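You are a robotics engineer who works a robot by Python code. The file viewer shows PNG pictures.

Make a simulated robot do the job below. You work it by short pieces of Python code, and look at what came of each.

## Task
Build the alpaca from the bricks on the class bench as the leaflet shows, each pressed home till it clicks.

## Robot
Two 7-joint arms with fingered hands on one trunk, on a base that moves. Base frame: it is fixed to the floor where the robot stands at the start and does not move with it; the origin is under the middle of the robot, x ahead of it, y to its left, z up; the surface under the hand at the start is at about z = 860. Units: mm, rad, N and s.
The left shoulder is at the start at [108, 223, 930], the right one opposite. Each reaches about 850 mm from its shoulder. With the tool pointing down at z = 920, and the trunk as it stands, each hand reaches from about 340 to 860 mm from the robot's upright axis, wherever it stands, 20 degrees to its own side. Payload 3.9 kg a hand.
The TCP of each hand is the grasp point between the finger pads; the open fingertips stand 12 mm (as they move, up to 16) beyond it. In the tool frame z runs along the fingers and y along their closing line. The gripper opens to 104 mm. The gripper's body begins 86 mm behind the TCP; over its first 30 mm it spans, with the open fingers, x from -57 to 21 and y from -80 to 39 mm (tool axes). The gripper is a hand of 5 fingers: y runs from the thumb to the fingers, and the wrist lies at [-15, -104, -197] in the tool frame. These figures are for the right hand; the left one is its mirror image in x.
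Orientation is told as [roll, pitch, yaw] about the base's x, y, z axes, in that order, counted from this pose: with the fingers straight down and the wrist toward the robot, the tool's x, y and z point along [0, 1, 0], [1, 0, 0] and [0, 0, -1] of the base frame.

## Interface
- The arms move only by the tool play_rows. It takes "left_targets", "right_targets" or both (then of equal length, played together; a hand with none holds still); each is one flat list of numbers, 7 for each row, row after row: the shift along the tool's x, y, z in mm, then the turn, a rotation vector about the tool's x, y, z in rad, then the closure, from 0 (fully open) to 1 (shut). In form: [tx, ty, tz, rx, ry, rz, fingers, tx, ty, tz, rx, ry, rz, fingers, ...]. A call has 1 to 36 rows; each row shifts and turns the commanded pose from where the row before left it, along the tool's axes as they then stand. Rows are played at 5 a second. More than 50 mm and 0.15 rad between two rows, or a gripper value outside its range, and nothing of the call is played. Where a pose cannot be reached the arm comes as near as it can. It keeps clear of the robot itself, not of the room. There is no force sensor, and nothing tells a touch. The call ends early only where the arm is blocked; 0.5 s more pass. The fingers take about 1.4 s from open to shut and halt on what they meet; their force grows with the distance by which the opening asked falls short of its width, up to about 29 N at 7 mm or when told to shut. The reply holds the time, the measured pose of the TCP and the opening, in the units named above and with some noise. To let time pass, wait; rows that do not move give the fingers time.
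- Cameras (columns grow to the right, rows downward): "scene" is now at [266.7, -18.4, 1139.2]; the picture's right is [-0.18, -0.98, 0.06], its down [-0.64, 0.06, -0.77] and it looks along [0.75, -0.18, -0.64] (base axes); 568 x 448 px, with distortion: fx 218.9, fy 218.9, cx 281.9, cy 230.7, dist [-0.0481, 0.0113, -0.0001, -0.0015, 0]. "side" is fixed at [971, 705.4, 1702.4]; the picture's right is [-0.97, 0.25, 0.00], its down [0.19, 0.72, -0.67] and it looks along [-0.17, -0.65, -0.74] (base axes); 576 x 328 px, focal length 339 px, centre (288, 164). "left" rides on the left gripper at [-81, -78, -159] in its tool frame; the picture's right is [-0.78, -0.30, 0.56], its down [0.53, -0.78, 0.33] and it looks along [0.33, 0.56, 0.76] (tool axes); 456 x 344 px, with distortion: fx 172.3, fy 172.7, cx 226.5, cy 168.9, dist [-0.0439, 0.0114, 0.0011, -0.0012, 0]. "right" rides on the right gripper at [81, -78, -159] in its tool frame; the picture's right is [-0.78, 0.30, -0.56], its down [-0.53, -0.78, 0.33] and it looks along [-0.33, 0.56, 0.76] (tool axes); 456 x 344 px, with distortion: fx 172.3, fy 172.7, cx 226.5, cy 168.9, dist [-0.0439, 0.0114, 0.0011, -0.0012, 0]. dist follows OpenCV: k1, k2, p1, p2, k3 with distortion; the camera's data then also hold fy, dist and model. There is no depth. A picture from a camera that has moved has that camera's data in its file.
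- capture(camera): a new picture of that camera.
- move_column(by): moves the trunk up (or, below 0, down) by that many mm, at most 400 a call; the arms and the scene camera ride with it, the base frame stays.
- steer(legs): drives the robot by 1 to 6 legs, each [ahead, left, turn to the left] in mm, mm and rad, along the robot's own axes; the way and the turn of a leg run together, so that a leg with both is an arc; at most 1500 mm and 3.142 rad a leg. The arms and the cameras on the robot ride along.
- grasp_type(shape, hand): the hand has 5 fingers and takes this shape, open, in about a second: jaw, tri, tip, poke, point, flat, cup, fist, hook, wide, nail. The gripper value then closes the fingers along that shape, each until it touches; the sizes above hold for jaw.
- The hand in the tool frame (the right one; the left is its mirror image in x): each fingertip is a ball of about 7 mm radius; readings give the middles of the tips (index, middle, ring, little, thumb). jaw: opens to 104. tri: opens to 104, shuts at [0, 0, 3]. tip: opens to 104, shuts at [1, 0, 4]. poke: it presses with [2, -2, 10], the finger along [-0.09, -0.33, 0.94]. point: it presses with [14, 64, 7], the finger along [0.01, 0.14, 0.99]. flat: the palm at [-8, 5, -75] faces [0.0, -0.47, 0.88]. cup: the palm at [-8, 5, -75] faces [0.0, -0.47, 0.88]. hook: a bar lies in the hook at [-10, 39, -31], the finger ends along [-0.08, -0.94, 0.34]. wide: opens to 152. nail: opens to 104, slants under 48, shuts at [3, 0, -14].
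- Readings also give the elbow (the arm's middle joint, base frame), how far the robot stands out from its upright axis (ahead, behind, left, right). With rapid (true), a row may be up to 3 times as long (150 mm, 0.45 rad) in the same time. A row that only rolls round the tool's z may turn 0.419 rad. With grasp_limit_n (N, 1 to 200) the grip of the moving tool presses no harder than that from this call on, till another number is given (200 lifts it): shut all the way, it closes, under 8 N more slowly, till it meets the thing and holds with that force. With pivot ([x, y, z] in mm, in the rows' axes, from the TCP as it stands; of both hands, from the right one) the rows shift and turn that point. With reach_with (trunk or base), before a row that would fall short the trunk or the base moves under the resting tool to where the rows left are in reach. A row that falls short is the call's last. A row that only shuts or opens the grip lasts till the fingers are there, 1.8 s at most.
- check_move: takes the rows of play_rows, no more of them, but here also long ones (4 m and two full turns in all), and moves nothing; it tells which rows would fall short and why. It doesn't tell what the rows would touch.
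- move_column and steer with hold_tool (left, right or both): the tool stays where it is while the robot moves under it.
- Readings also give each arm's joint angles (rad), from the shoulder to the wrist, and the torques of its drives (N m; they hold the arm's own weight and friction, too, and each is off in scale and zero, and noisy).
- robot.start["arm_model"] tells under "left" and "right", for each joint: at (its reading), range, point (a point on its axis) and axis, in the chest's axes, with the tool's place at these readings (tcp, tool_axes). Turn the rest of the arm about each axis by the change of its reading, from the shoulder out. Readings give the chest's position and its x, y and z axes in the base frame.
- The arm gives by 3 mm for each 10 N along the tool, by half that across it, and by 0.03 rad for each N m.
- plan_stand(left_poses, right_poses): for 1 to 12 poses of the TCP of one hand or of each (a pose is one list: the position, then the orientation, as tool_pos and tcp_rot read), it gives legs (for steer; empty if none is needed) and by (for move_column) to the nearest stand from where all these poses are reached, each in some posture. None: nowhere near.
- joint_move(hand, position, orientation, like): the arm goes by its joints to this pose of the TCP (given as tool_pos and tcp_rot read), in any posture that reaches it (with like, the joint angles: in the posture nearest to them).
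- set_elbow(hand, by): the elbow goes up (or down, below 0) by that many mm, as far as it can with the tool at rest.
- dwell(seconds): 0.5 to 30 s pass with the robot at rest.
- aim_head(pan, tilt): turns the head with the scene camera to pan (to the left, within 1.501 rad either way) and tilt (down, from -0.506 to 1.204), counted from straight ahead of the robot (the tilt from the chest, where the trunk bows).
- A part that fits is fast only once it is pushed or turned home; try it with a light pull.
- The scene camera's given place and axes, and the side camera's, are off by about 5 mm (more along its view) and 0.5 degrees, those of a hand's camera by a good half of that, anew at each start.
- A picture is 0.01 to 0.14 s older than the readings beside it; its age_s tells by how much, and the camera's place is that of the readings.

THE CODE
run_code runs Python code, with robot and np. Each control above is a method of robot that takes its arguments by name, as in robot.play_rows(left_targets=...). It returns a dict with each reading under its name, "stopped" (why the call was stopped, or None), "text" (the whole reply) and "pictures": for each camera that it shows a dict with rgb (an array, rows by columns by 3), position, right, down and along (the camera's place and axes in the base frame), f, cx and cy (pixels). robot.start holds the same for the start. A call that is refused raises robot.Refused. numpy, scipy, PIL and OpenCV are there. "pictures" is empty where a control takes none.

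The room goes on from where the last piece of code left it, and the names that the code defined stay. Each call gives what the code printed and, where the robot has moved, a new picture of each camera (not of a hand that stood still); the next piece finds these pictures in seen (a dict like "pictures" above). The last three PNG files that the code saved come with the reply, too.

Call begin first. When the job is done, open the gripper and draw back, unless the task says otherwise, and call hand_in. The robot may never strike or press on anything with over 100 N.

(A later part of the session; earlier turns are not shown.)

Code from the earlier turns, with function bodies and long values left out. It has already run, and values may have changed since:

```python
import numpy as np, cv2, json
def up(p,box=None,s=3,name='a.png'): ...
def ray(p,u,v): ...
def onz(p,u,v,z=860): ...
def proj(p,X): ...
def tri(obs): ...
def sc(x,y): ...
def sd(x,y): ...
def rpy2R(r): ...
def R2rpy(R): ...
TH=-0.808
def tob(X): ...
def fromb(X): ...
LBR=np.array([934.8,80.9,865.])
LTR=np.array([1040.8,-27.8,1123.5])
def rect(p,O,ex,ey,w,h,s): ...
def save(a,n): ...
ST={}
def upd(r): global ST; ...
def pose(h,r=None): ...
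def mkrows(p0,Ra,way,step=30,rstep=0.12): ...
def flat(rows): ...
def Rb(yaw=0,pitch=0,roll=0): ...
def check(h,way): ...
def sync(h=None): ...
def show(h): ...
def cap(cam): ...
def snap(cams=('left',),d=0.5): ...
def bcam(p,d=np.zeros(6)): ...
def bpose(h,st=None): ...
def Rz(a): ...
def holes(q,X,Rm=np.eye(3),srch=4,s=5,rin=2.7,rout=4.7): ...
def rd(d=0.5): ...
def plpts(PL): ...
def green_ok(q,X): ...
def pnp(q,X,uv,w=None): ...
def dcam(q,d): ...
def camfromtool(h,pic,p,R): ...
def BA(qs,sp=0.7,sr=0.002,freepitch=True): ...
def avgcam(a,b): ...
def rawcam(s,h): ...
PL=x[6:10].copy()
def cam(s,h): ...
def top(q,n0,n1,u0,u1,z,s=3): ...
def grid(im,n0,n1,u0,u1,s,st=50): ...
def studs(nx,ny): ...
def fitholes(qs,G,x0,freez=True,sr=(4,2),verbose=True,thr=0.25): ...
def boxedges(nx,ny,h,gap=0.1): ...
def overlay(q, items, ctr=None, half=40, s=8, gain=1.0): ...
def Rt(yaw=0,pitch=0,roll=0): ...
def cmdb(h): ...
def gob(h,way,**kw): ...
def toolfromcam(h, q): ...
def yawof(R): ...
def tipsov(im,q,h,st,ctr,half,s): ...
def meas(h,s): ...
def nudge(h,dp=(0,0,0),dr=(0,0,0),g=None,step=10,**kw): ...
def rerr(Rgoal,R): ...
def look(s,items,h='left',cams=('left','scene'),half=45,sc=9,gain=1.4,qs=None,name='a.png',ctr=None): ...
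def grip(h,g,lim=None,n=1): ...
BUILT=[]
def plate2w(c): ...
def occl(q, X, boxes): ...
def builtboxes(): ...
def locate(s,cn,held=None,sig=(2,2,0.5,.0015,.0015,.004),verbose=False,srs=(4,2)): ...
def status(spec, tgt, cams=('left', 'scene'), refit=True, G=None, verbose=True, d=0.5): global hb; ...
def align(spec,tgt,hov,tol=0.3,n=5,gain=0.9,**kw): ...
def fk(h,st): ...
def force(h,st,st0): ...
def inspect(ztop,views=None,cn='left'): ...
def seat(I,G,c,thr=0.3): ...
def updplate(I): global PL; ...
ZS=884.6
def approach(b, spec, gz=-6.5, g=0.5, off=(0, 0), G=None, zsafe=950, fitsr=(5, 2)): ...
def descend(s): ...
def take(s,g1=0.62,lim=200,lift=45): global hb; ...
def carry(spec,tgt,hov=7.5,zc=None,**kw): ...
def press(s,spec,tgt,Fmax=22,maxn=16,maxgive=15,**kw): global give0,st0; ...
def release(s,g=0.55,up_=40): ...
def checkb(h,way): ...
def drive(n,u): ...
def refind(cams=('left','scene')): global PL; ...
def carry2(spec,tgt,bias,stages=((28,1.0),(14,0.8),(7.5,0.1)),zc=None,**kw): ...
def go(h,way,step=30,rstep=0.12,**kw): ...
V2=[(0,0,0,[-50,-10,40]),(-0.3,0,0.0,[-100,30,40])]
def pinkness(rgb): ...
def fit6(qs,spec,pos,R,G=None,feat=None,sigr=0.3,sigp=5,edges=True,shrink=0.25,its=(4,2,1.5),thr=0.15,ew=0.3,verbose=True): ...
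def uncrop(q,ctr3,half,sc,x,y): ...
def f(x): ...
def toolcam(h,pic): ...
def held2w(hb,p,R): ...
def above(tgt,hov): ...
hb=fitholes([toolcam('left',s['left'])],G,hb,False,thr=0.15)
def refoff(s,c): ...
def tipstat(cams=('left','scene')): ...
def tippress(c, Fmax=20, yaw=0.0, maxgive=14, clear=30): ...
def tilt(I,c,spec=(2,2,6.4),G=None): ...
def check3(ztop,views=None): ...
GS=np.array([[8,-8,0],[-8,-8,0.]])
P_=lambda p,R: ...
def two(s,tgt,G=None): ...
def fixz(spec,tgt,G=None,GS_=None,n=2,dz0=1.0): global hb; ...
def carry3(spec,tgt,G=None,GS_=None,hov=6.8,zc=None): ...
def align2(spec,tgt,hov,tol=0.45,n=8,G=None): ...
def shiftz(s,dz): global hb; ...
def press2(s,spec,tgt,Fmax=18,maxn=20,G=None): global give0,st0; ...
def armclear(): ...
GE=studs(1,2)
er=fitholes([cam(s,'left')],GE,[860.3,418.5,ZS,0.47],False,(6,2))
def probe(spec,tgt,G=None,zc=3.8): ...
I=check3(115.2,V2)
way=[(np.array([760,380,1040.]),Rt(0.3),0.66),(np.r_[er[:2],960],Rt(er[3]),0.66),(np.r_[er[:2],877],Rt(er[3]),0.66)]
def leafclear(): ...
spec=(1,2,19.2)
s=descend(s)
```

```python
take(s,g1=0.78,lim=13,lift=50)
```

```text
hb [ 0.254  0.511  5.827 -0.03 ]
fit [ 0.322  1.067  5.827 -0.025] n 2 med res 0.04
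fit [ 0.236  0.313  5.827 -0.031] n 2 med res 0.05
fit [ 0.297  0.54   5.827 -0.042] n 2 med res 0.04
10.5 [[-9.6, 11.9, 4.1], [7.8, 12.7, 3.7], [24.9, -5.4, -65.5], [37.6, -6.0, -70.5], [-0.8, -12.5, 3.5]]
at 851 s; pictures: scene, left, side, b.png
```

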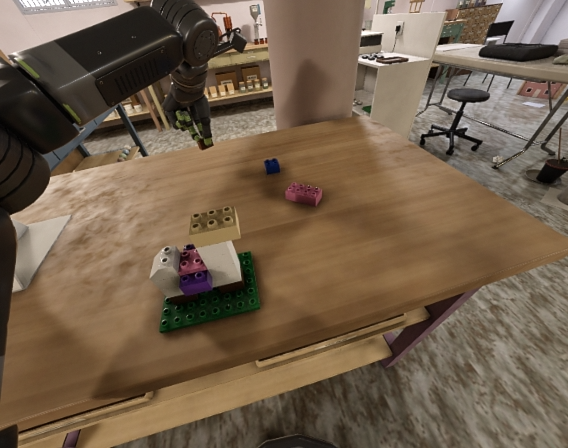

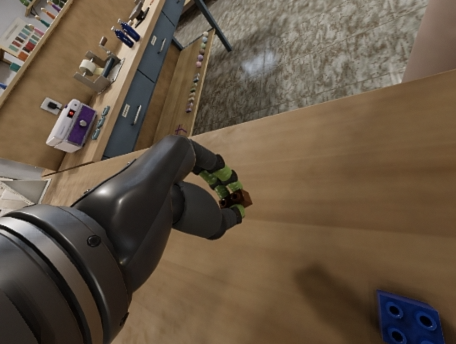

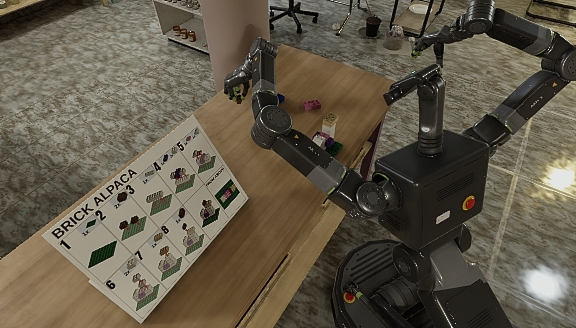

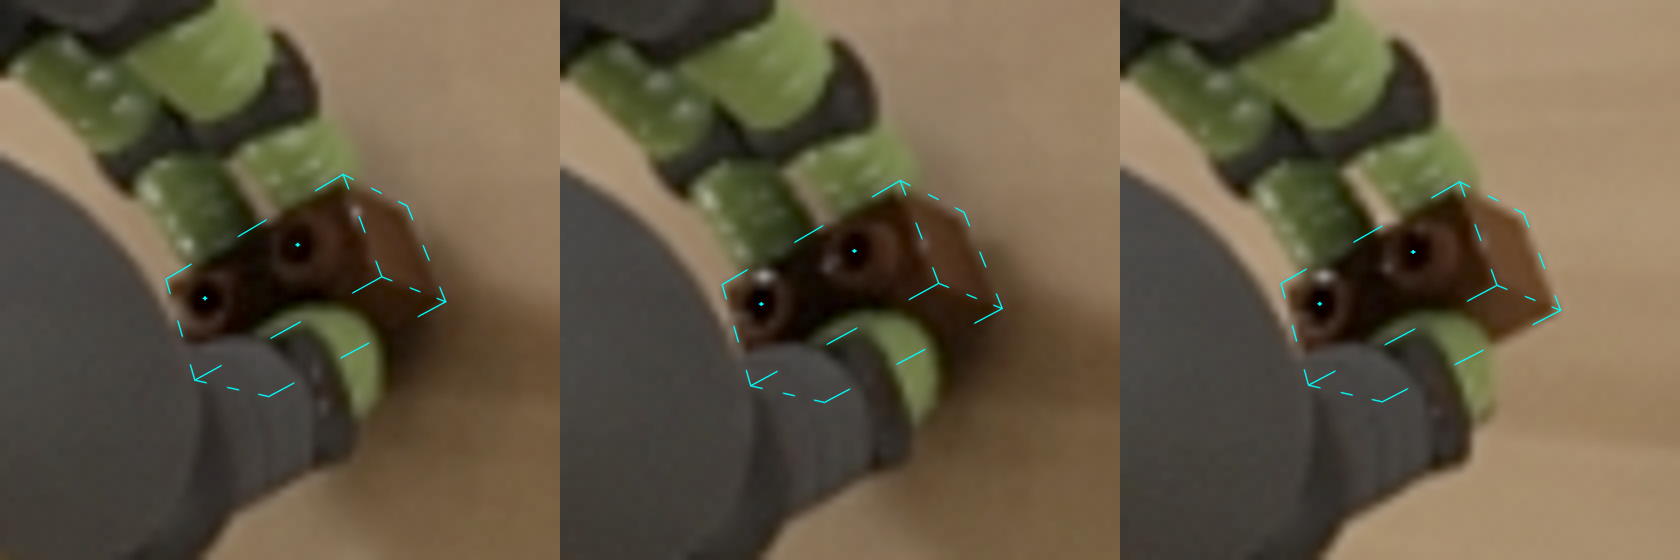

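```python
gob('left',[(np.r_[er[:2],990],Rt(er[3]),1),(np.array([760,380,1050.]),Rt(0.3),1),(np.array([650,240,1071.]),Rt(-0.2),1)],step=20,rstep=0.08)
drive(-35,318)
r=upd(robot.steer(legs=[[0,0,0.505]])); rd(); sync(); print(tob(ST['robot x, y, heading'][:2]+[0]),ST['robot x, y, heading'][2]-TH,bpose('left')[0])
hb[3]-=np.pi/2; hb[2]+=1.2; spec=(2,1,19.2); G=studs(2,1)
yw=PL[3]+np.pi/2
way=[(np.array([530,460,1060.]),Rt(0.8),1),(np.array([460,450,1045.]),Rt(yw),1)]
t=checkb('left',way+[(plate2w([1.3,-24,160]),Rt(yw),1),(plate2w([1.3,-24,115]),Rt(yw),1)]); print(t.split('\n')[0]); assert 'every row' in t
gob('left',way,step=20,rstep=0.08)
s=refind(); qq=locate(s,'left',verbose=True)[0]
x_=fitholes([qq],studs(2,3),np.r_[plate2w([1,-40,114.6]),PL[3]],False,(3,1.5)); print(((x_[:3]-PL[:3])@Rz(PL[3])).round(2))
hb=fitholes([toolcam('left',s['left'])],G,hb,False)
save(overlay(qq,[(2,3,19.2,x_[:3],Rz(x_[3])),(*spec,*held2w(hb,*toolfromcam('left',qq)))],None,70,7,1.3),'a.png')
```

```text
robot at [-35.6 320.9   0. ] -0.502
[-37.658 317.357   0.   ] -0.006999999999999895 [ 572.752  388.376 1071.9  ]
left hand would fall short: row 2, 3 (row 2: joint 1, 6 at its end (1 is at the shoulder); short by 21.0 mm and 0.192 rad; another posture of the arm reaches the last pose; with reach_with the robot looks for a place from which the rows are in reach)
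Traceback (most recent call last):
  File "code88", line 8, in <module>
    t=checkb('left',way+[(plate2w([1.3,-24,160]),Rt(yw),1),(plate2w([1.3,-24,115]),Rt(yw),1)]); print(t.split('\n')[0]); assert 'every row' in t
                                                                                                                                ^^^^^^^^^^^^^^^^
AssertionError
at 861 s; pictures: scene, right, left, side
```

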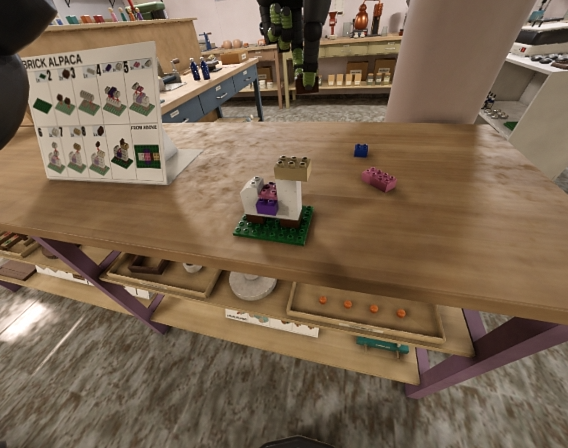

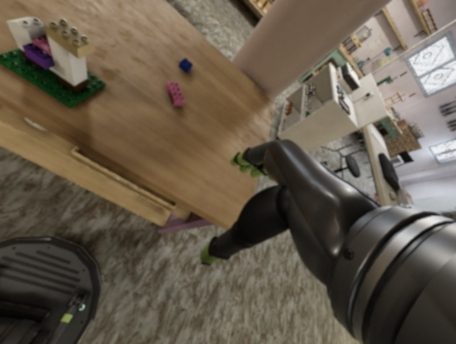

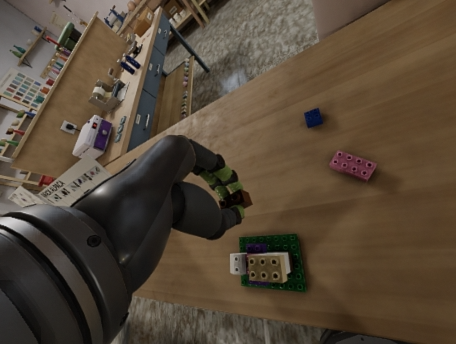

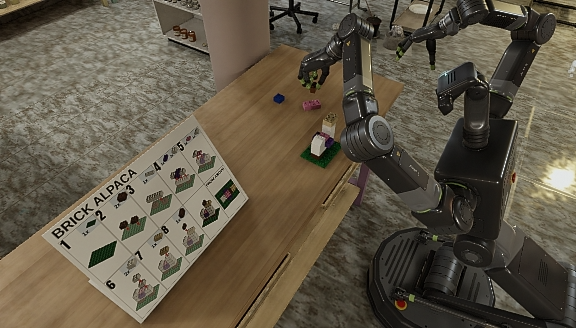

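```python
r=upd(robot.move_column(by=100)); rd(1); sync(); print(bpose('left')[0],tob(ST['chest position']),ST['chest axes'][0],ST['left_opening'])
way=[(np.array([540,460,1075.]),Rt(0.7),1),(np.array([470,450,1045.]),Rt(yw),1)]
t=checkb('left',way+[(plate2w([1.3,-24,160]),Rt(yw),1),(plate2w([1.3,-24,115]),Rt(yw),1)]); print(t.split('\n')[0])
```

```text
[ 572.098  389.139 1170.8  ] [ -16.873  314.644 1059.4  ] [0.6771, -0.717, -0.1657] 10.2
every row is in reach
at 863 s; pictures: scene, right, left, side
```

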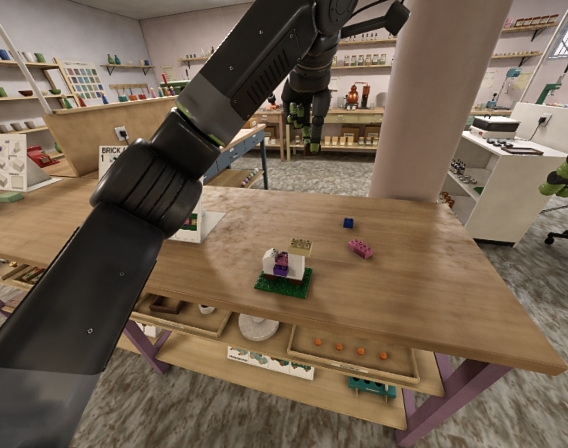

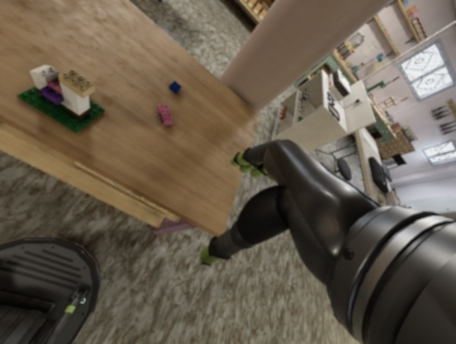

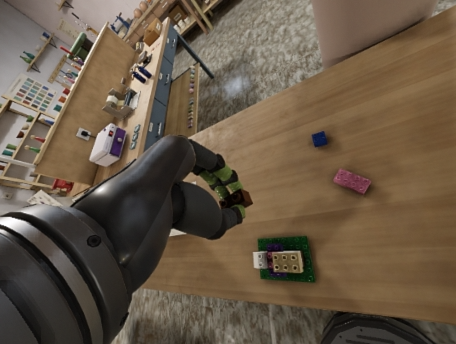

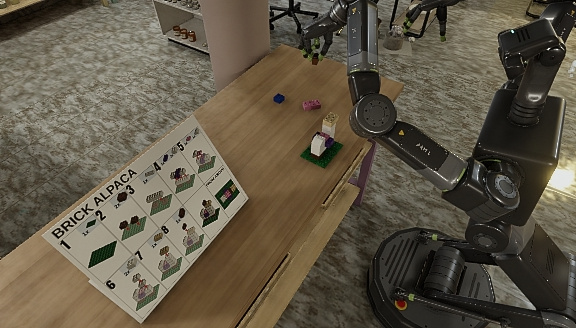

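```python
drive(25,315)
t=checkb('left',way+[(plate2w([1.3,-24,160]),Rt(yw),1),(plate2w([1.3,-24,115]),Rt(yw),1)]); print(t.split('\n')[0]); assert 'every row' in t
gob('left',way,step=20,rstep=0.08); armclear()
s=refind(('left',)); qq=locate(s,'left',verbose=True)[0]
x_=fitholes([qq],studs(2,3),np.r_[plate2w([1,-40,114.6]),PL[3]],False,(3,1.5)); print(((x_[:3]-PL[:3])@Rz(PL[3])).round(2))
hb=fitholes([toolcam('left',s['left'])],G,hb,False)
save(overlay(qq,[(2,3,19.2,x_[:3],Rz(x_[3])),(*spec,*held2w(hb,*toolfromcam('left',qq)))],None,70,7,1.3),'a.png')
```

```text
robot at [ 26.6 310.7   0. ] -0.01
every row is in reach
elbow [ 290.  601. 1299.] axis-to-model distances [366. 258.]
left studs 14 inl 14 e [ 0.001 -0.006 -0.74 ] [-0.487 -0.001 -0.018]
plate [499.723 438.377 871.838  -0.044]
left studs 14 inl 14 e [ 0.007 -0.018 -0.603] [-0.529  0.011 -0.101]
fit [497.772 399.231 986.438  -0.047] n 6 med res 0.04
[ -0.23 -39.19 114.6 ]
fit [-0.874 -0.035  7.027 -1.544] n 2 med res 0.06
at 872 s; pictures: scene, right, left, side, a.png
```

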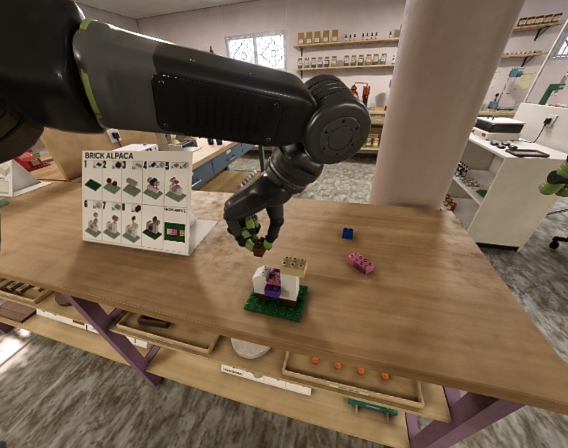

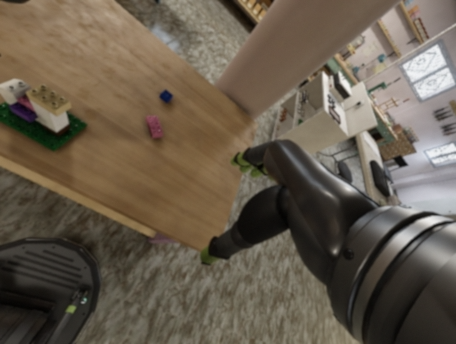

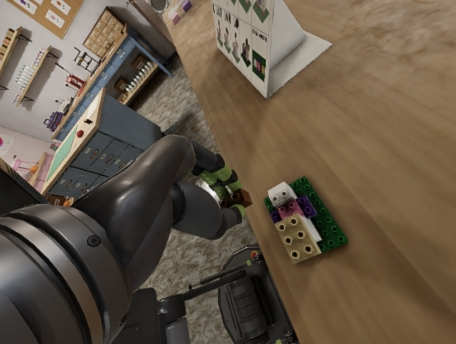

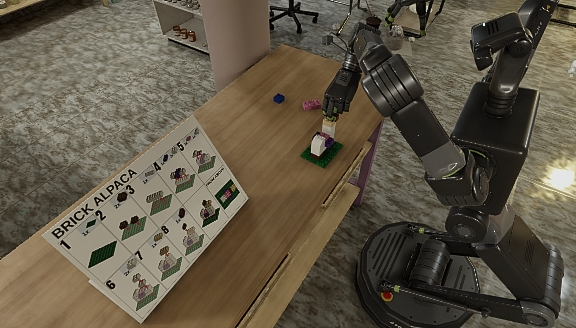

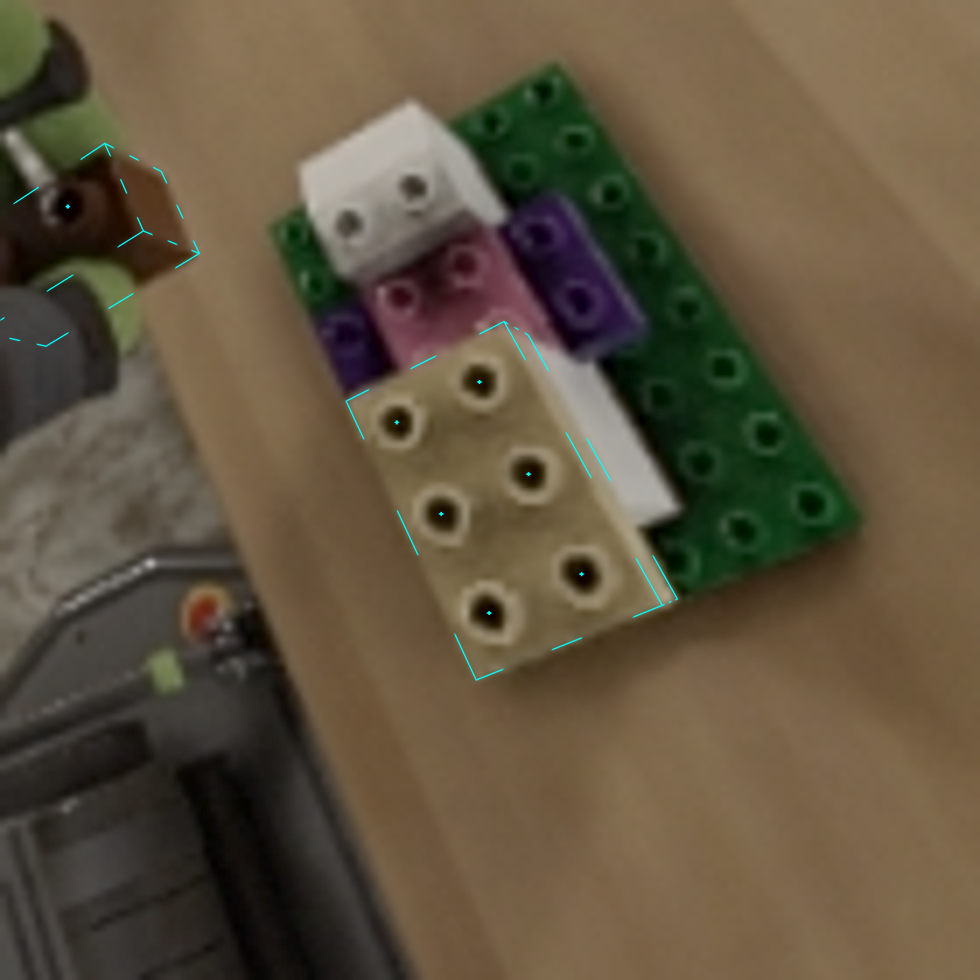

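```python
tgt=(-0.2,-23.1,133.8)
pa,Ra=above(tgt,25); gob('left',[(np.r_[pa[:2],1045],Ra,1),(pa,Ra,1)],step=15,rstep=0.08)
s=align(spec,tgt,12,tol=0.9,n=3,G=G)
def tanref(s):
    q=s['qs']['left']; out=[]
    for c_ in [(8,-56),(-8,-56),(8,-40)]:
        X=plate2w([c_[0]-0.2,c_[1]+0.9,114.6]); H=holes(q,X[None],Rz(PL[3]),srch=2.5); out.append((((onz(q,*H[0,:2],X[2])-X)@Rz(PL[3]))[:2].round(2),round(H[0,2],2)))
    print('   tanref',out)
tanref(s)
look(s,[s['item'],(2,3,19.2,plate2w([-0.2,-39.1,114.6]),Rz(PL[3]),(255,255,0))],qs=s['qs'],half=35,sc=11)
```

```text
Traceback (most recent call last):
  File "code21", line 43, in status
    for cn in cams[1:]: qs[cn]=locate(s,cn,(*spec,pos,Rw),sig=(2,2,1,.002,.002,.003))[0]
                               ~~~~~~^^^^^^^^^^^^^^^^^^^^^^^^^^^^^^^^^^^^^^^^^^^^^^^^
  File "code21", line 26, in locate
    e=least_squares(f,e,x_scale=np.array(sig)).x
      ~~~~~~~~~~~~~^^^^^^^^^^^^^^^^^^^^^^^^^^^
  File "code21", line 24, in f
    r=(proj(mv(e),Xo)-uv).ravel()/0.15; r=np.sign(r)*np.sqrt(4*np.log1p(r*r/4)) if sr<3 else np.sign(r)*np.sqrt(2*25*(np.sqrt(1+r*r/25)-1))
       ~~~~^^^^^^^^^^
  File "code2", line 14, in proj
    return cv2.projectPoints(c,np.zeros(3),np.zeros(3),K,d)[0][:,0]
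           ~~~~~~~~~~~~~~~~~~~~~~~~~~~~~~~~~~~~~~~~~~~~~~~~~~~^^^^^
TypeError: 'NoneType' object is not subscriptable
at 874 s; pictures: scene, left, side
```

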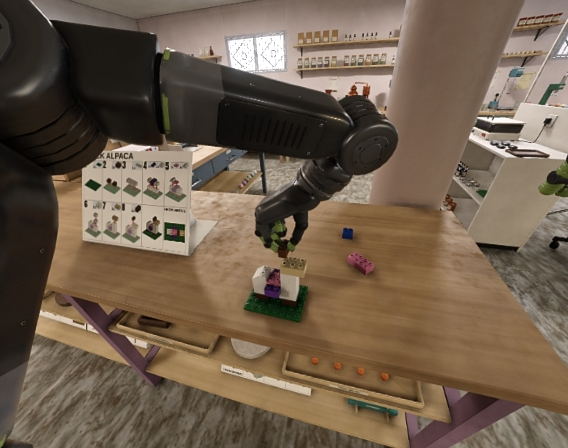

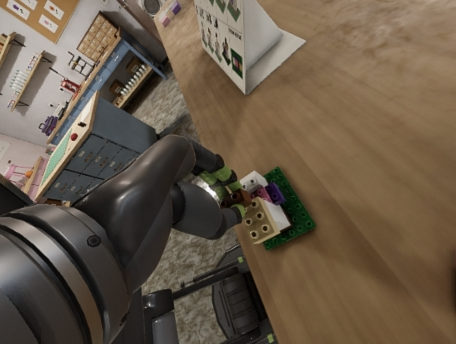

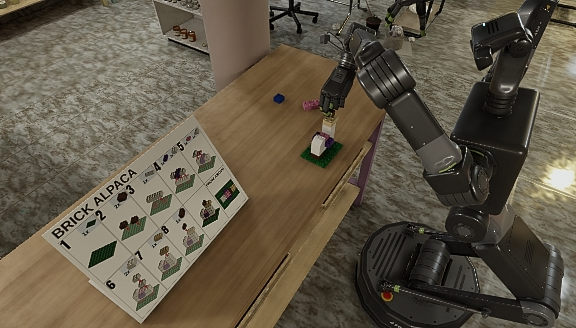

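```python
_locate=locate
def locate(s,cn,*a,**k):
    try: return _locate(s,cn,*a,**k)
    except TypeError: return cam(s,cn),np.zeros(6),0
def tanref(s):
    q=s['qs']['left']; out=[]
    for c_ in [(8,-56),(-8,-56),(8,-40)]:
        X=plate2w([c_[0]-0.2,c_[1]+0.9,114.6]); H=holes(q,X[None],Rz(PL[3]),srch=2.5); out.append((((onz(q,*H[0,:2],X[2])-X)@Rz(PL[3]))[:2].round(2),float(round(H[0,2],2))))
    print('   tanref',out)
s=align(spec,tgt,12,tol=0.9,n=3,G=G); tanref(s)
s=probe(spec,tgt,G); tanref(s)
look(s,[s['item'],(2,3,19.2,plate2w([-0.2,-39.1,114.6]),Rz(PL[3]),(255,255,0))],qs=s['qs'],half=30,sc=13)
```

```text
err [-1.16  1.42 24.47] rot [-0.001  0.002  0.001] | n 12 e [-0.6  0.9 -0.1] | dh [ 0.01 -0.01  0.   -0.  ] | cmd-meas [ 1.1 -1.4  0.5]
err [ 0.57  0.91 12.68] rot [-0.001  0.002 -0.007] | n 15 e [-0.6 -0.3 -0.4] | dh [ 0.13  0.09  0.   -0.01] | cmd-meas [ 0.3 -2.   1.1]
err [-0.38 -0.65 13.16] rot [-0.002  0.002  0.001] | n 14 e [-0.3  0.5 -0.6] | dh [-0.04  0.01  0.    0.01] | cmd-meas [ 0.8 -1.3  0. ]
   tanref [(array([-0.11, -0.25]), 0.76), (array([-0.03, -0.02]), 0.78), (array([ 0.08, -0.39]), 0.81)]
err [-0.28 -0.57 13.22] rot [-0.001  0.002 -0.009] | n 14 e [-0.3  0.5 -0.5] | dh [ 0.09 -0.01  0.   -0.01] | cmd-meas [ 0.7 -1.3 -0.1]
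err [-0.2  -0.31  8.94] rot [-0.002  0.001 -0.057] | n 16 e [-0.7 -0.2 -0.5] | dh [-0.23  0.12 -0.   -0.05] | cmd-meas [ 0.7 -1.4  0.2]
err [0.17 0.11 7.8 ] rot [-0.001  0.001 -0.027] | n 16 e [-1.6  0.5 -0.4] | dh [ 0.03 -0.07 -0.   -0.01] | cmd-meas [ 0.5 -1.6  0.4]
err [ 0.09 -0.3   8.11] rot [-0.     0.004  0.002] | n 15 e [-0.3  0.2 -0.8] | dh [0.02 0.06 0.   0.01] | cmd-meas [ 0.5 -1.2 -0.2]
  probe [ 0.25 -0.39  8.23] [ 0.2  0.2 -0.6]
  probe [0.47 0.08 6.27] [ 0.   0.3 -0.4]
  probe [-0.    0.08  5.26] [ 0.2  0.3 -0.7]
  probe [0.39 0.37 4.57] [ 0.5  0.1 -0.5]
  probe [0.   0.34 3.71] [0.4 0.4 0.3]
  probe [-0.11  0.06  3.17] [0.9 1.2 0.7]
  probe [0.06 0.1  2.8 ] [0.3 1.2 1.5]
  probe [0.35 0.64 3.13] [-0.4 -0.9  2.2]
  probe [0.74 0.38 2.9 ] [-0.6 -0.7  3.3]
   tanref [(array([-0.04, -0.15]), 0.98), (array([-0.16, -0.11]), 0.82), (array([ 0.05, -0.27]), 0.71)]
at 890 s; pictures: scene, left, side, a.png
```

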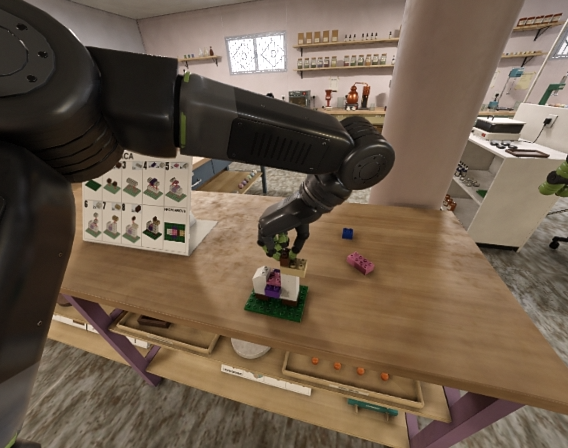

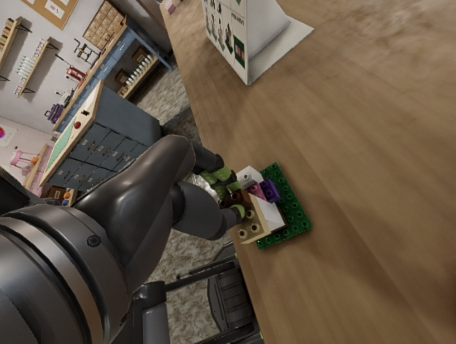

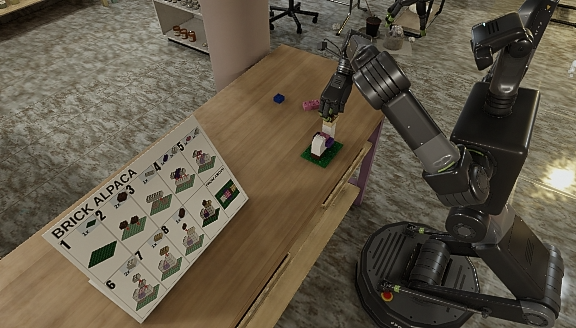

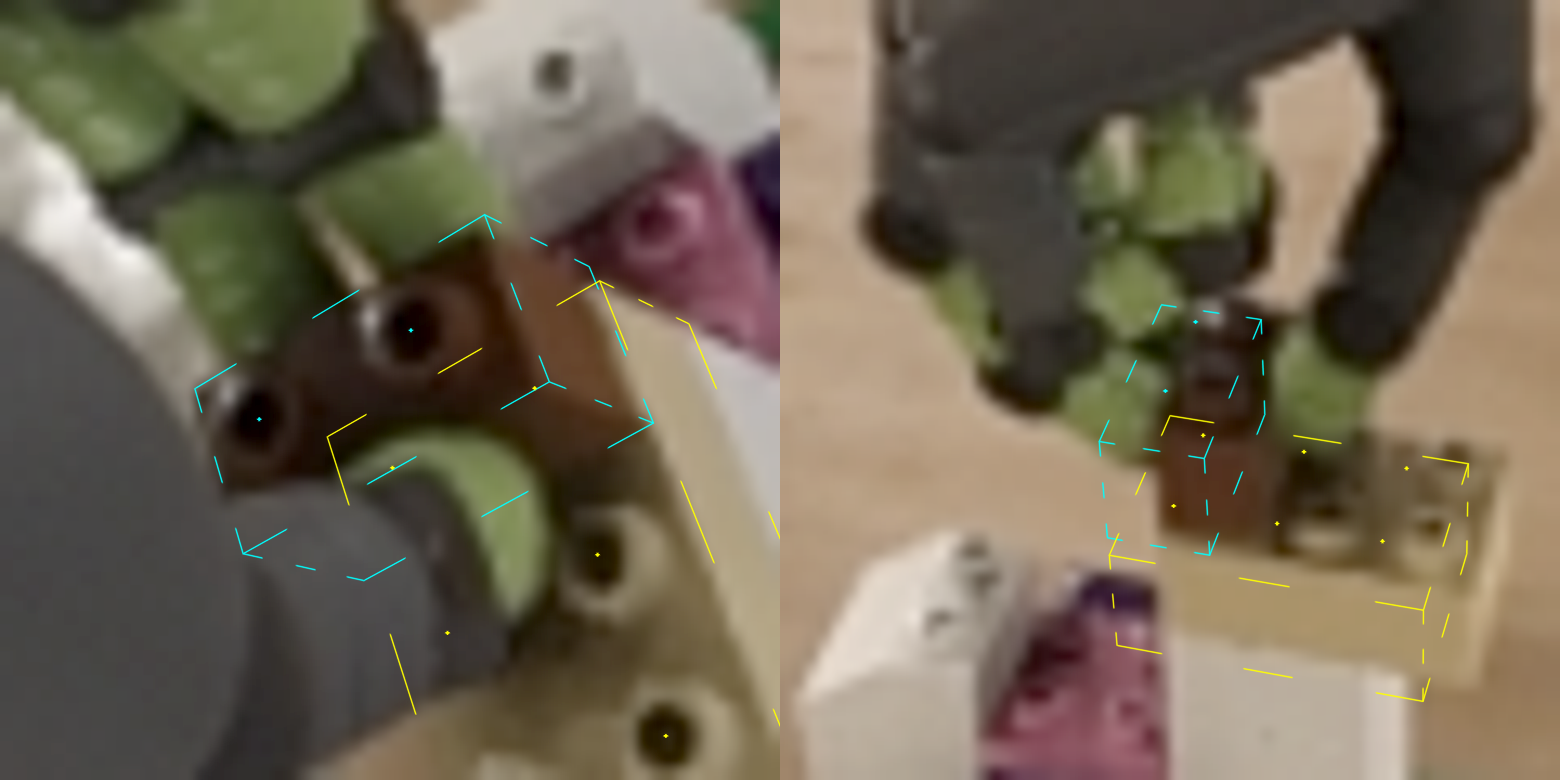

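```python
tgt=(-0.25,-23.3,133.8)
shiftz(s,0.7); nudge('left',(-0.3,0,3.5)); s=align2(spec,tgt,5.6,tol=0.4,G=G)
s=press2(s,spec,tgt,Fmax=14,G=G); tanref(s)
s['qs']['scene']=cam(s,'scene'); look(s,[(*spec,plate2w(tgt),Rz(PL[3]))],qs=s['qs'],half=30,sc=13)
```

```text
err [0.24 0.43 4.36] rot [-0.001  0.004  0.012] | n 16 e [-0.9  1.7 -0.3] | dh [-0.15  0.    0.    0.01] | cmd-meas [-0.2 -2.3 -0.3]
err [0.22 1.78 6.  ] rot [0.002 0.003 0.017] | n 15 e [-0.7  3.5 -1. ] | dh [0.01 0.03 0.   0.  ] | cmd-meas [-0.5 -3.9 -1.1]
err [0.17 0.31 4.18] rot [ 0.005 -0.003  0.024] | n 16 e [ 0.7  3.  -0.6] | dh [-0.13  0.03  0.    0.01] | cmd-meas [-0.6 -3.9  0.4]
err [1.38 0.91 5.58] rot [ 0.003 -0.003  0.076] | n 16 e [-0.5  2.9 -0.3] | dh [ 0.3  -1.15  0.    0.07] | cmd-meas [-0.8 -4.3  0.1]
err [0.18 0.16 5.15] rot [-0.004 -0.004 -0.003] | n 15 e [ 0.1  3.7 -0.4] | dh [ 0.02  0.44  0.   -0.03] | cmd-meas [-1.1 -4.2  0.5]
err [0.34 0.26 5.  ] rot [-0.004 -0.004  0.018] F [ 0.1 -0.4  0.4] give 0.9 hb [-0.63 -0.87  7.73 -1.51]
err [0.12 0.13 4.7 ] rot [-0.003 -0.004  0.011] F [0.8 0.4 1.5] give 1.6 hb [-0.5  -0.88  7.73 -1.52]
err [-0.18  0.33  3.95] rot [-0.003 -0.005  0.012] F [1.1 0.9 2.6] give 1.8 hb [-0.51 -0.64  7.73 -1.52]
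err [0.27 0.3  2.98] rot [-0.002 -0.005 -0.016] F [0.  1.5 3.6] give 1.8 hb [-0.28 -0.76  7.73 -1.56]
err [0.25 0.15 2.15] rot [-0.001 -0.005 -0.006] F [0.8 1.  4.6] give 3.0 hb [-0.26 -0.78  7.73 -1.55]
err [0.44 0.31 0.6 ] rot [-0.003 -0.005 -0.01 ] F [0.2 0.9 5. ] give 3.5 hb [-0.31 -0.72  7.73 -1.55]
err [-0.21  0.32 -0.47] rot [-0.004 -0.007  0.004] F [ 2.2 -0.4  7.9] give 4.4 hb [-0.62 -0.3   7.73 -1.54]
err [-0.43 -0.07 -0.65] rot [-0.002 -0.01  -0.009] F [ 2.4  0.4 11.9] give 6.2 hb [-0.48 -0.37  7.73 -1.55]
err [-0.69 -0.03 -0.87] rot [-0.    -0.012 -0.004] F [ 2.9  0.7 16. ] give 8.0 hb [-0.06 -0.23  7.73 -1.55]
   tanref [(array([-0.39, -0.56]), 0.85), (array([-0.67, -0.36]), 0.87), (array([ 0.1 , -1.02]), 0.59)]
at 904 s; pictures: scene, left, side, a.png
```

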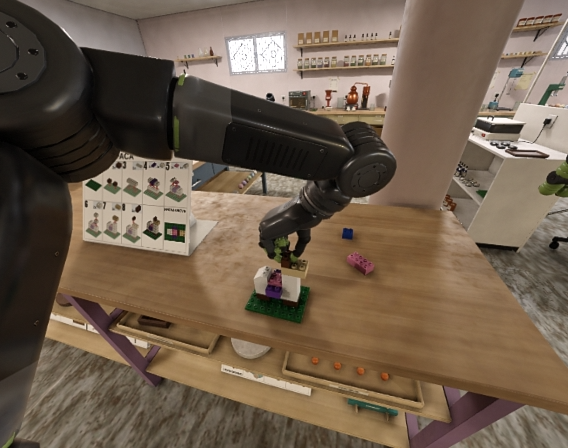

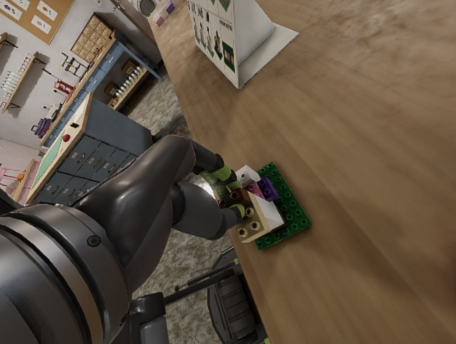

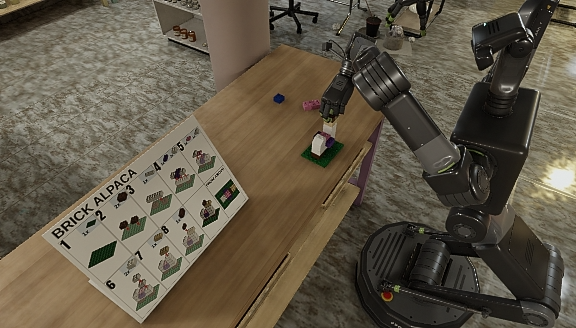

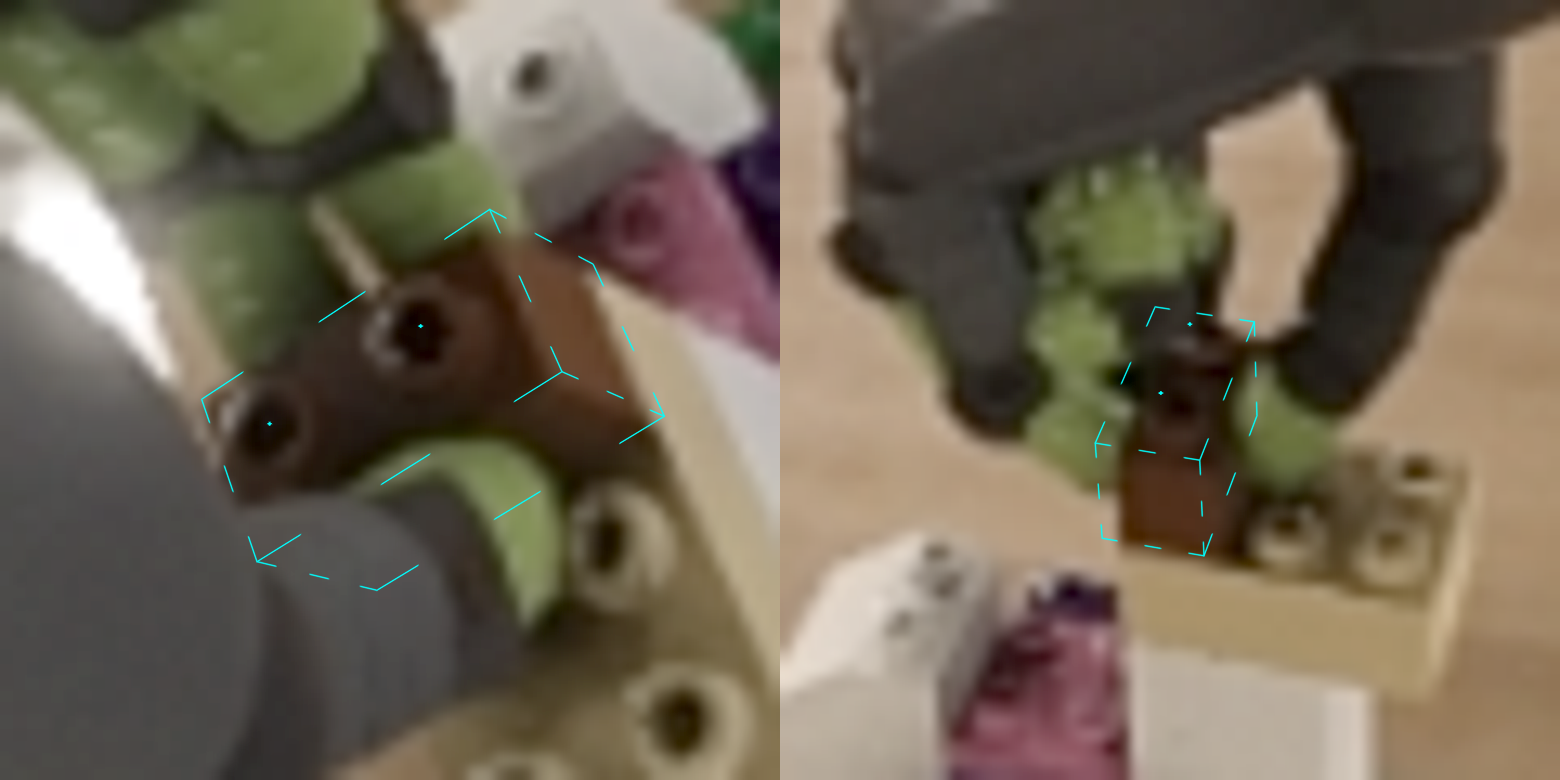

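```python
nudge('left',(0,0,7.3),step=3); rd(); grip('left',0.72); nudge('left',(0,0,15),step=4); nudge('left',(0,0,35),step=12); grip('left',0.55)
BUILT.append((2,1,19.2,0,-24,134.4))
I=[]
for yaw,off in [(1.57,[-50,20,45]),(0.8,[-60,0,45]),(0.0,[-50,-10,45]),(0,[-40,70,45]),(-0.6,[-90,20,45])]:
    R=Rt(PL[3]+yaw); p=plate2w([0,-15,134.4])-R@np.array(off,float)
    t=checkb('left',[(p,R,0.55)])
    if 'every row' not in t: print(yaw,t.split('\n')[0]); continue
    gob('left',[(p,R,0.55)]); I.append(snap())
    if len(I)==1: refind(('left',))
updplate(I)
for s_ in I: s_['q']=locate(s_,'left',verbose=True)[0]
seat(I,studs(2,1),(0,-24,134.4),0.2); seat(I,studs(2,2),(0,-48,115.2)); seat(I,GS,(0,32,76.8))
save(np.hstack([overlay(s_['q'],[],proj(s_['q'],plate2w([0,-10,80]))[0],60,3,1.3) for s_ in I]),'a.png')
```

```text
left studs 16 inl 16 e [ 0.096 -0.012 -0.575] [-0.271  0.118  0.061]
plate [499.051 433.706 871.838  -0.065]
plate [496.856 434.973 871.838  -0.067] moved [-2.2  1.3] -0.002
left studs 16 inl 16 e [-2.113  1.162 -0.197] [-0.273  0.213 -2.923]
left studs 13 inl 13 e [-0.617 -0.2   -0.419] [-0.163 -0.09  -0.204]
left studs 14 inl 14 e [ 0.37  -0.152 -0.095] [-0.095 -0.063  0.823]
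left studs 16 inl 15 e [ 1.229 -0.107 -0.199] [-0.043 -0.123  1.359]
left studs 17 inl 17 e [ 1.123 -0.821  0.115] [ 0.029 -0.098  0.037]
seat (0, -24, 134.4) [ 0.14 -0.06  1.49] -0.005
seat (0, -48, 115.2) [0.15 0.12 1.18] 0.001
seat (0, 32, 76.8) [ 0.2  -0.04  1.03] 0.01
at 921 s; pictures: scene, left, side, a.png
```

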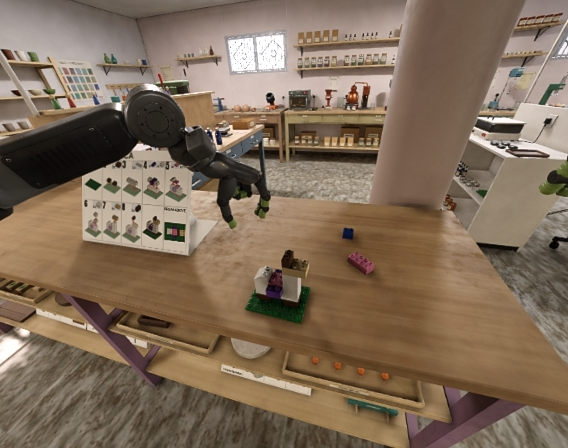

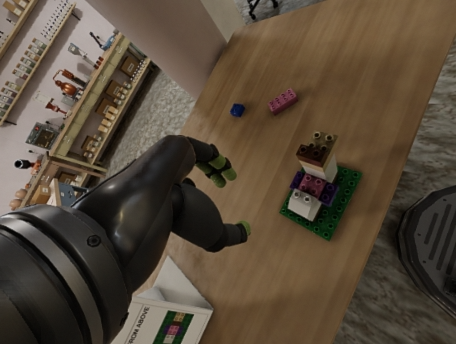

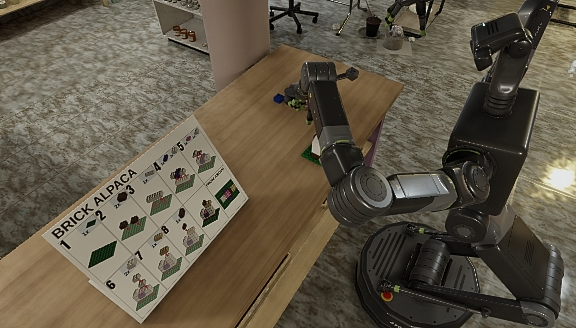

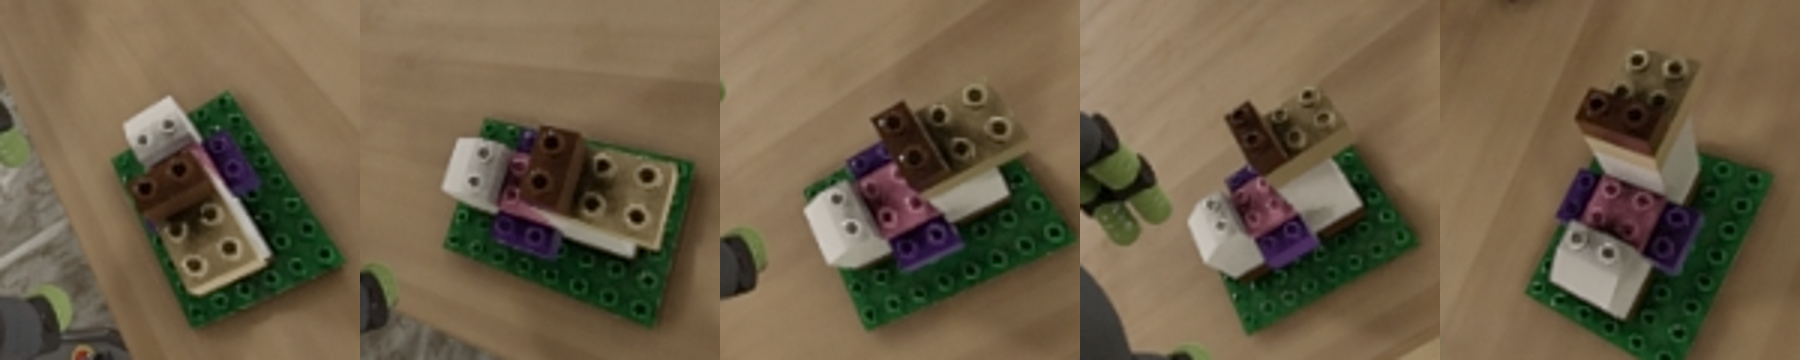

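```python
gob('left',[(np.array([470,590,1100.]),Rt(-0.2),0.0),(np.array([440,600,1160.]),Rt(0),0.0)])
r=upd(robot.move_column(by=-130)); rd(); sync(); print(bpose('left')[0],bpose('right')[0],ST['trunk travel left (down, up)'])
drive(20,400)
r=upd(robot.aim_head(pan=0.0,tilt=0.3)); s=snap(('scene','side')); print(tob(s['scene']['position']))
q=locate(s,'scene',sig=(6,6,1,.002,.002,.01),verbose=True,srs=(6,3,2))[0]
Rp=Rz(PL[3]); im=rect(q,plate2w([-16,75,150]),-Rp[:,1],np.array([0,0,-1.]),150,185,5.5).copy()
for k in range(8):
    y=int((150+4.5-19.2*k)*5.5); cv2.line(im,(0,y),(25,y),(0,255,255),1); cv2.line(im,(800,y),(825,y),(0,255,255),1)
save((255*(im/255.)**.8).astype(np.uint8),'a.png')
up(s['side'],(200,70,380,190),6,'b.png')
```

```text
[ 440.77   601.256 1030.2  ] [ 405.619   97.439 1047.1  ] [-47.0, 345.0]
robot at [ 21.8 403.9   0. ] -0.003
[ 318.038  401.785 1094.7  ]
scene studs 20 inl 20 e [-0.131  0.087 -0.775] [-0.729  0.132 -0.479]
at 935 s; pictures: scene, right, left, side, a.png, b.png
```

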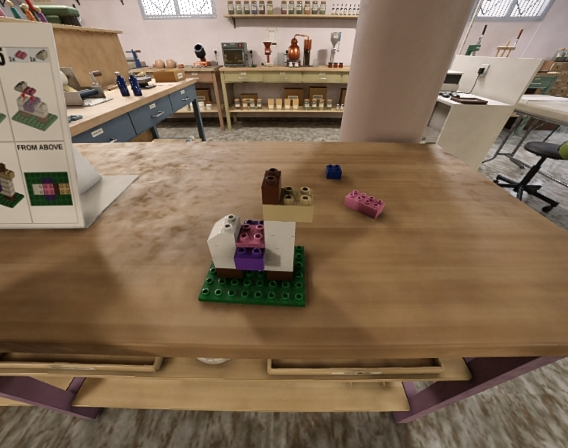

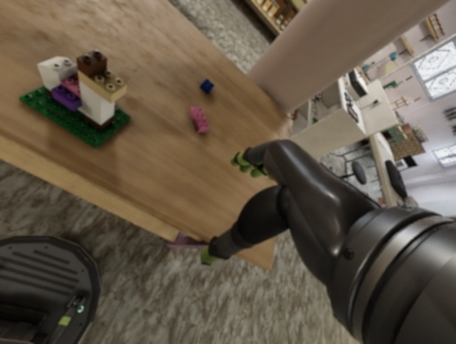

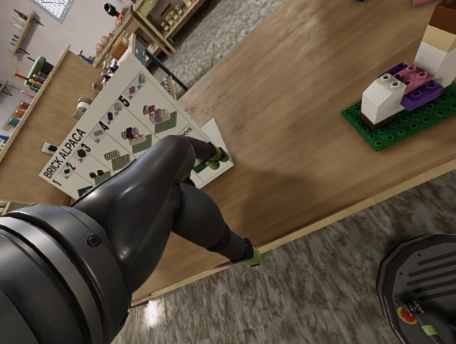

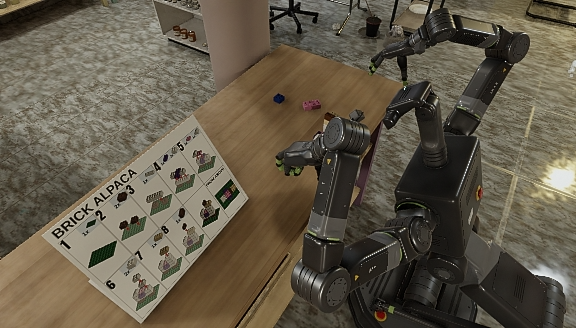

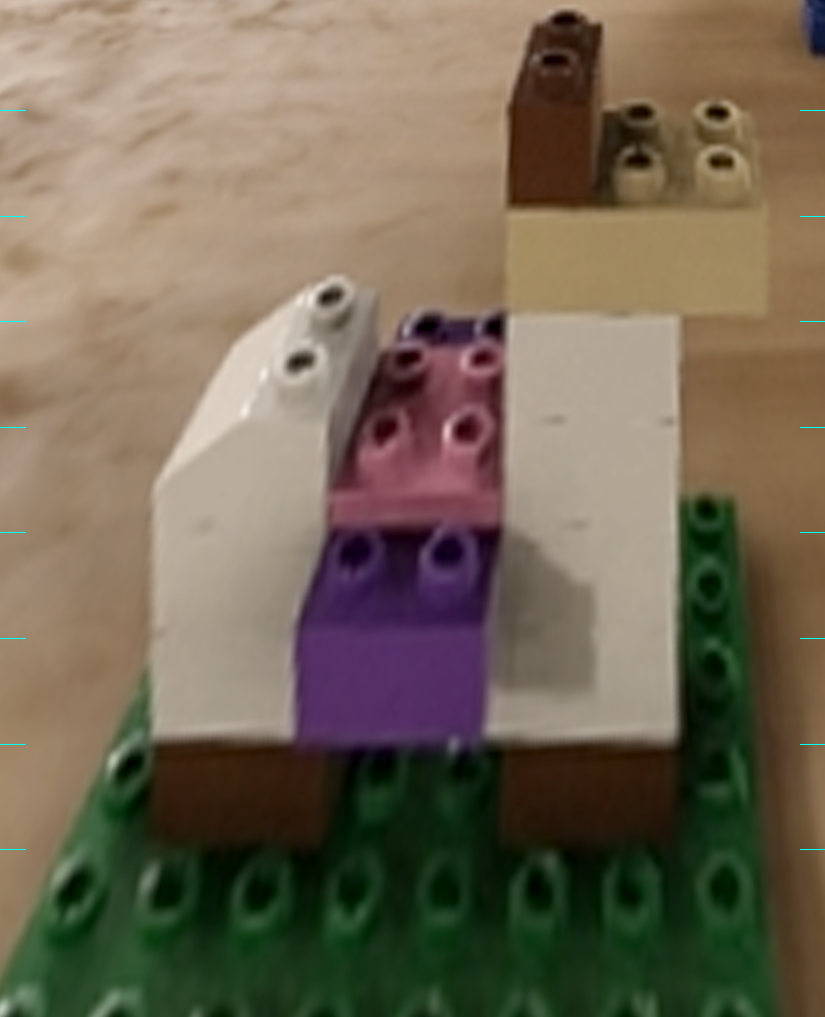

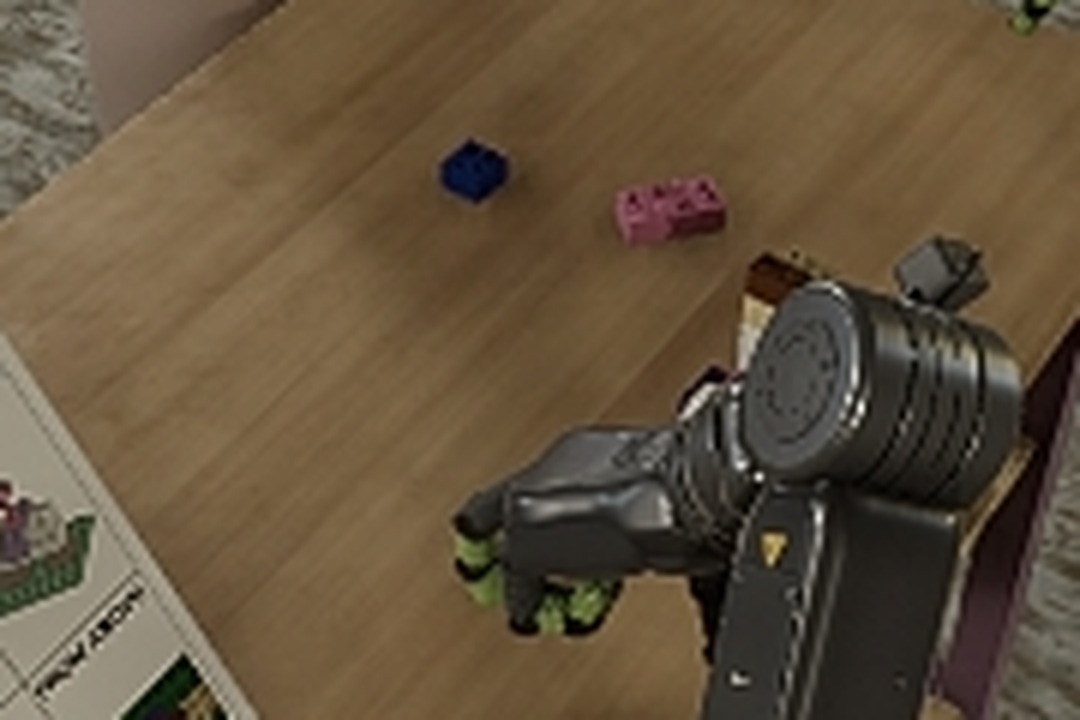

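```python
drive(-90,400); s=snap(('scene','side'),2.0); print(ST['left_opening'],ST['right_opening'],bpose('left')[0],bpose('right')[0])
a=np.asarray(up(robot.start['pictures']['side'],(30,70,400,328),2.2,'c.png')); b=np.asarray(up(s['side'],(30,70,400,328),2.2,'c.png')); save(np.hstack([a,b]),'c.png')
```

```text
robot at [-91.8 398.5   0. ] -0.008
97.3 103.7 [ 321.84   687.262 1031.4  ] [ 287.262  183.174 1046.3  ]
at 945 s; pictures: scene, right, left, side, c.png
```

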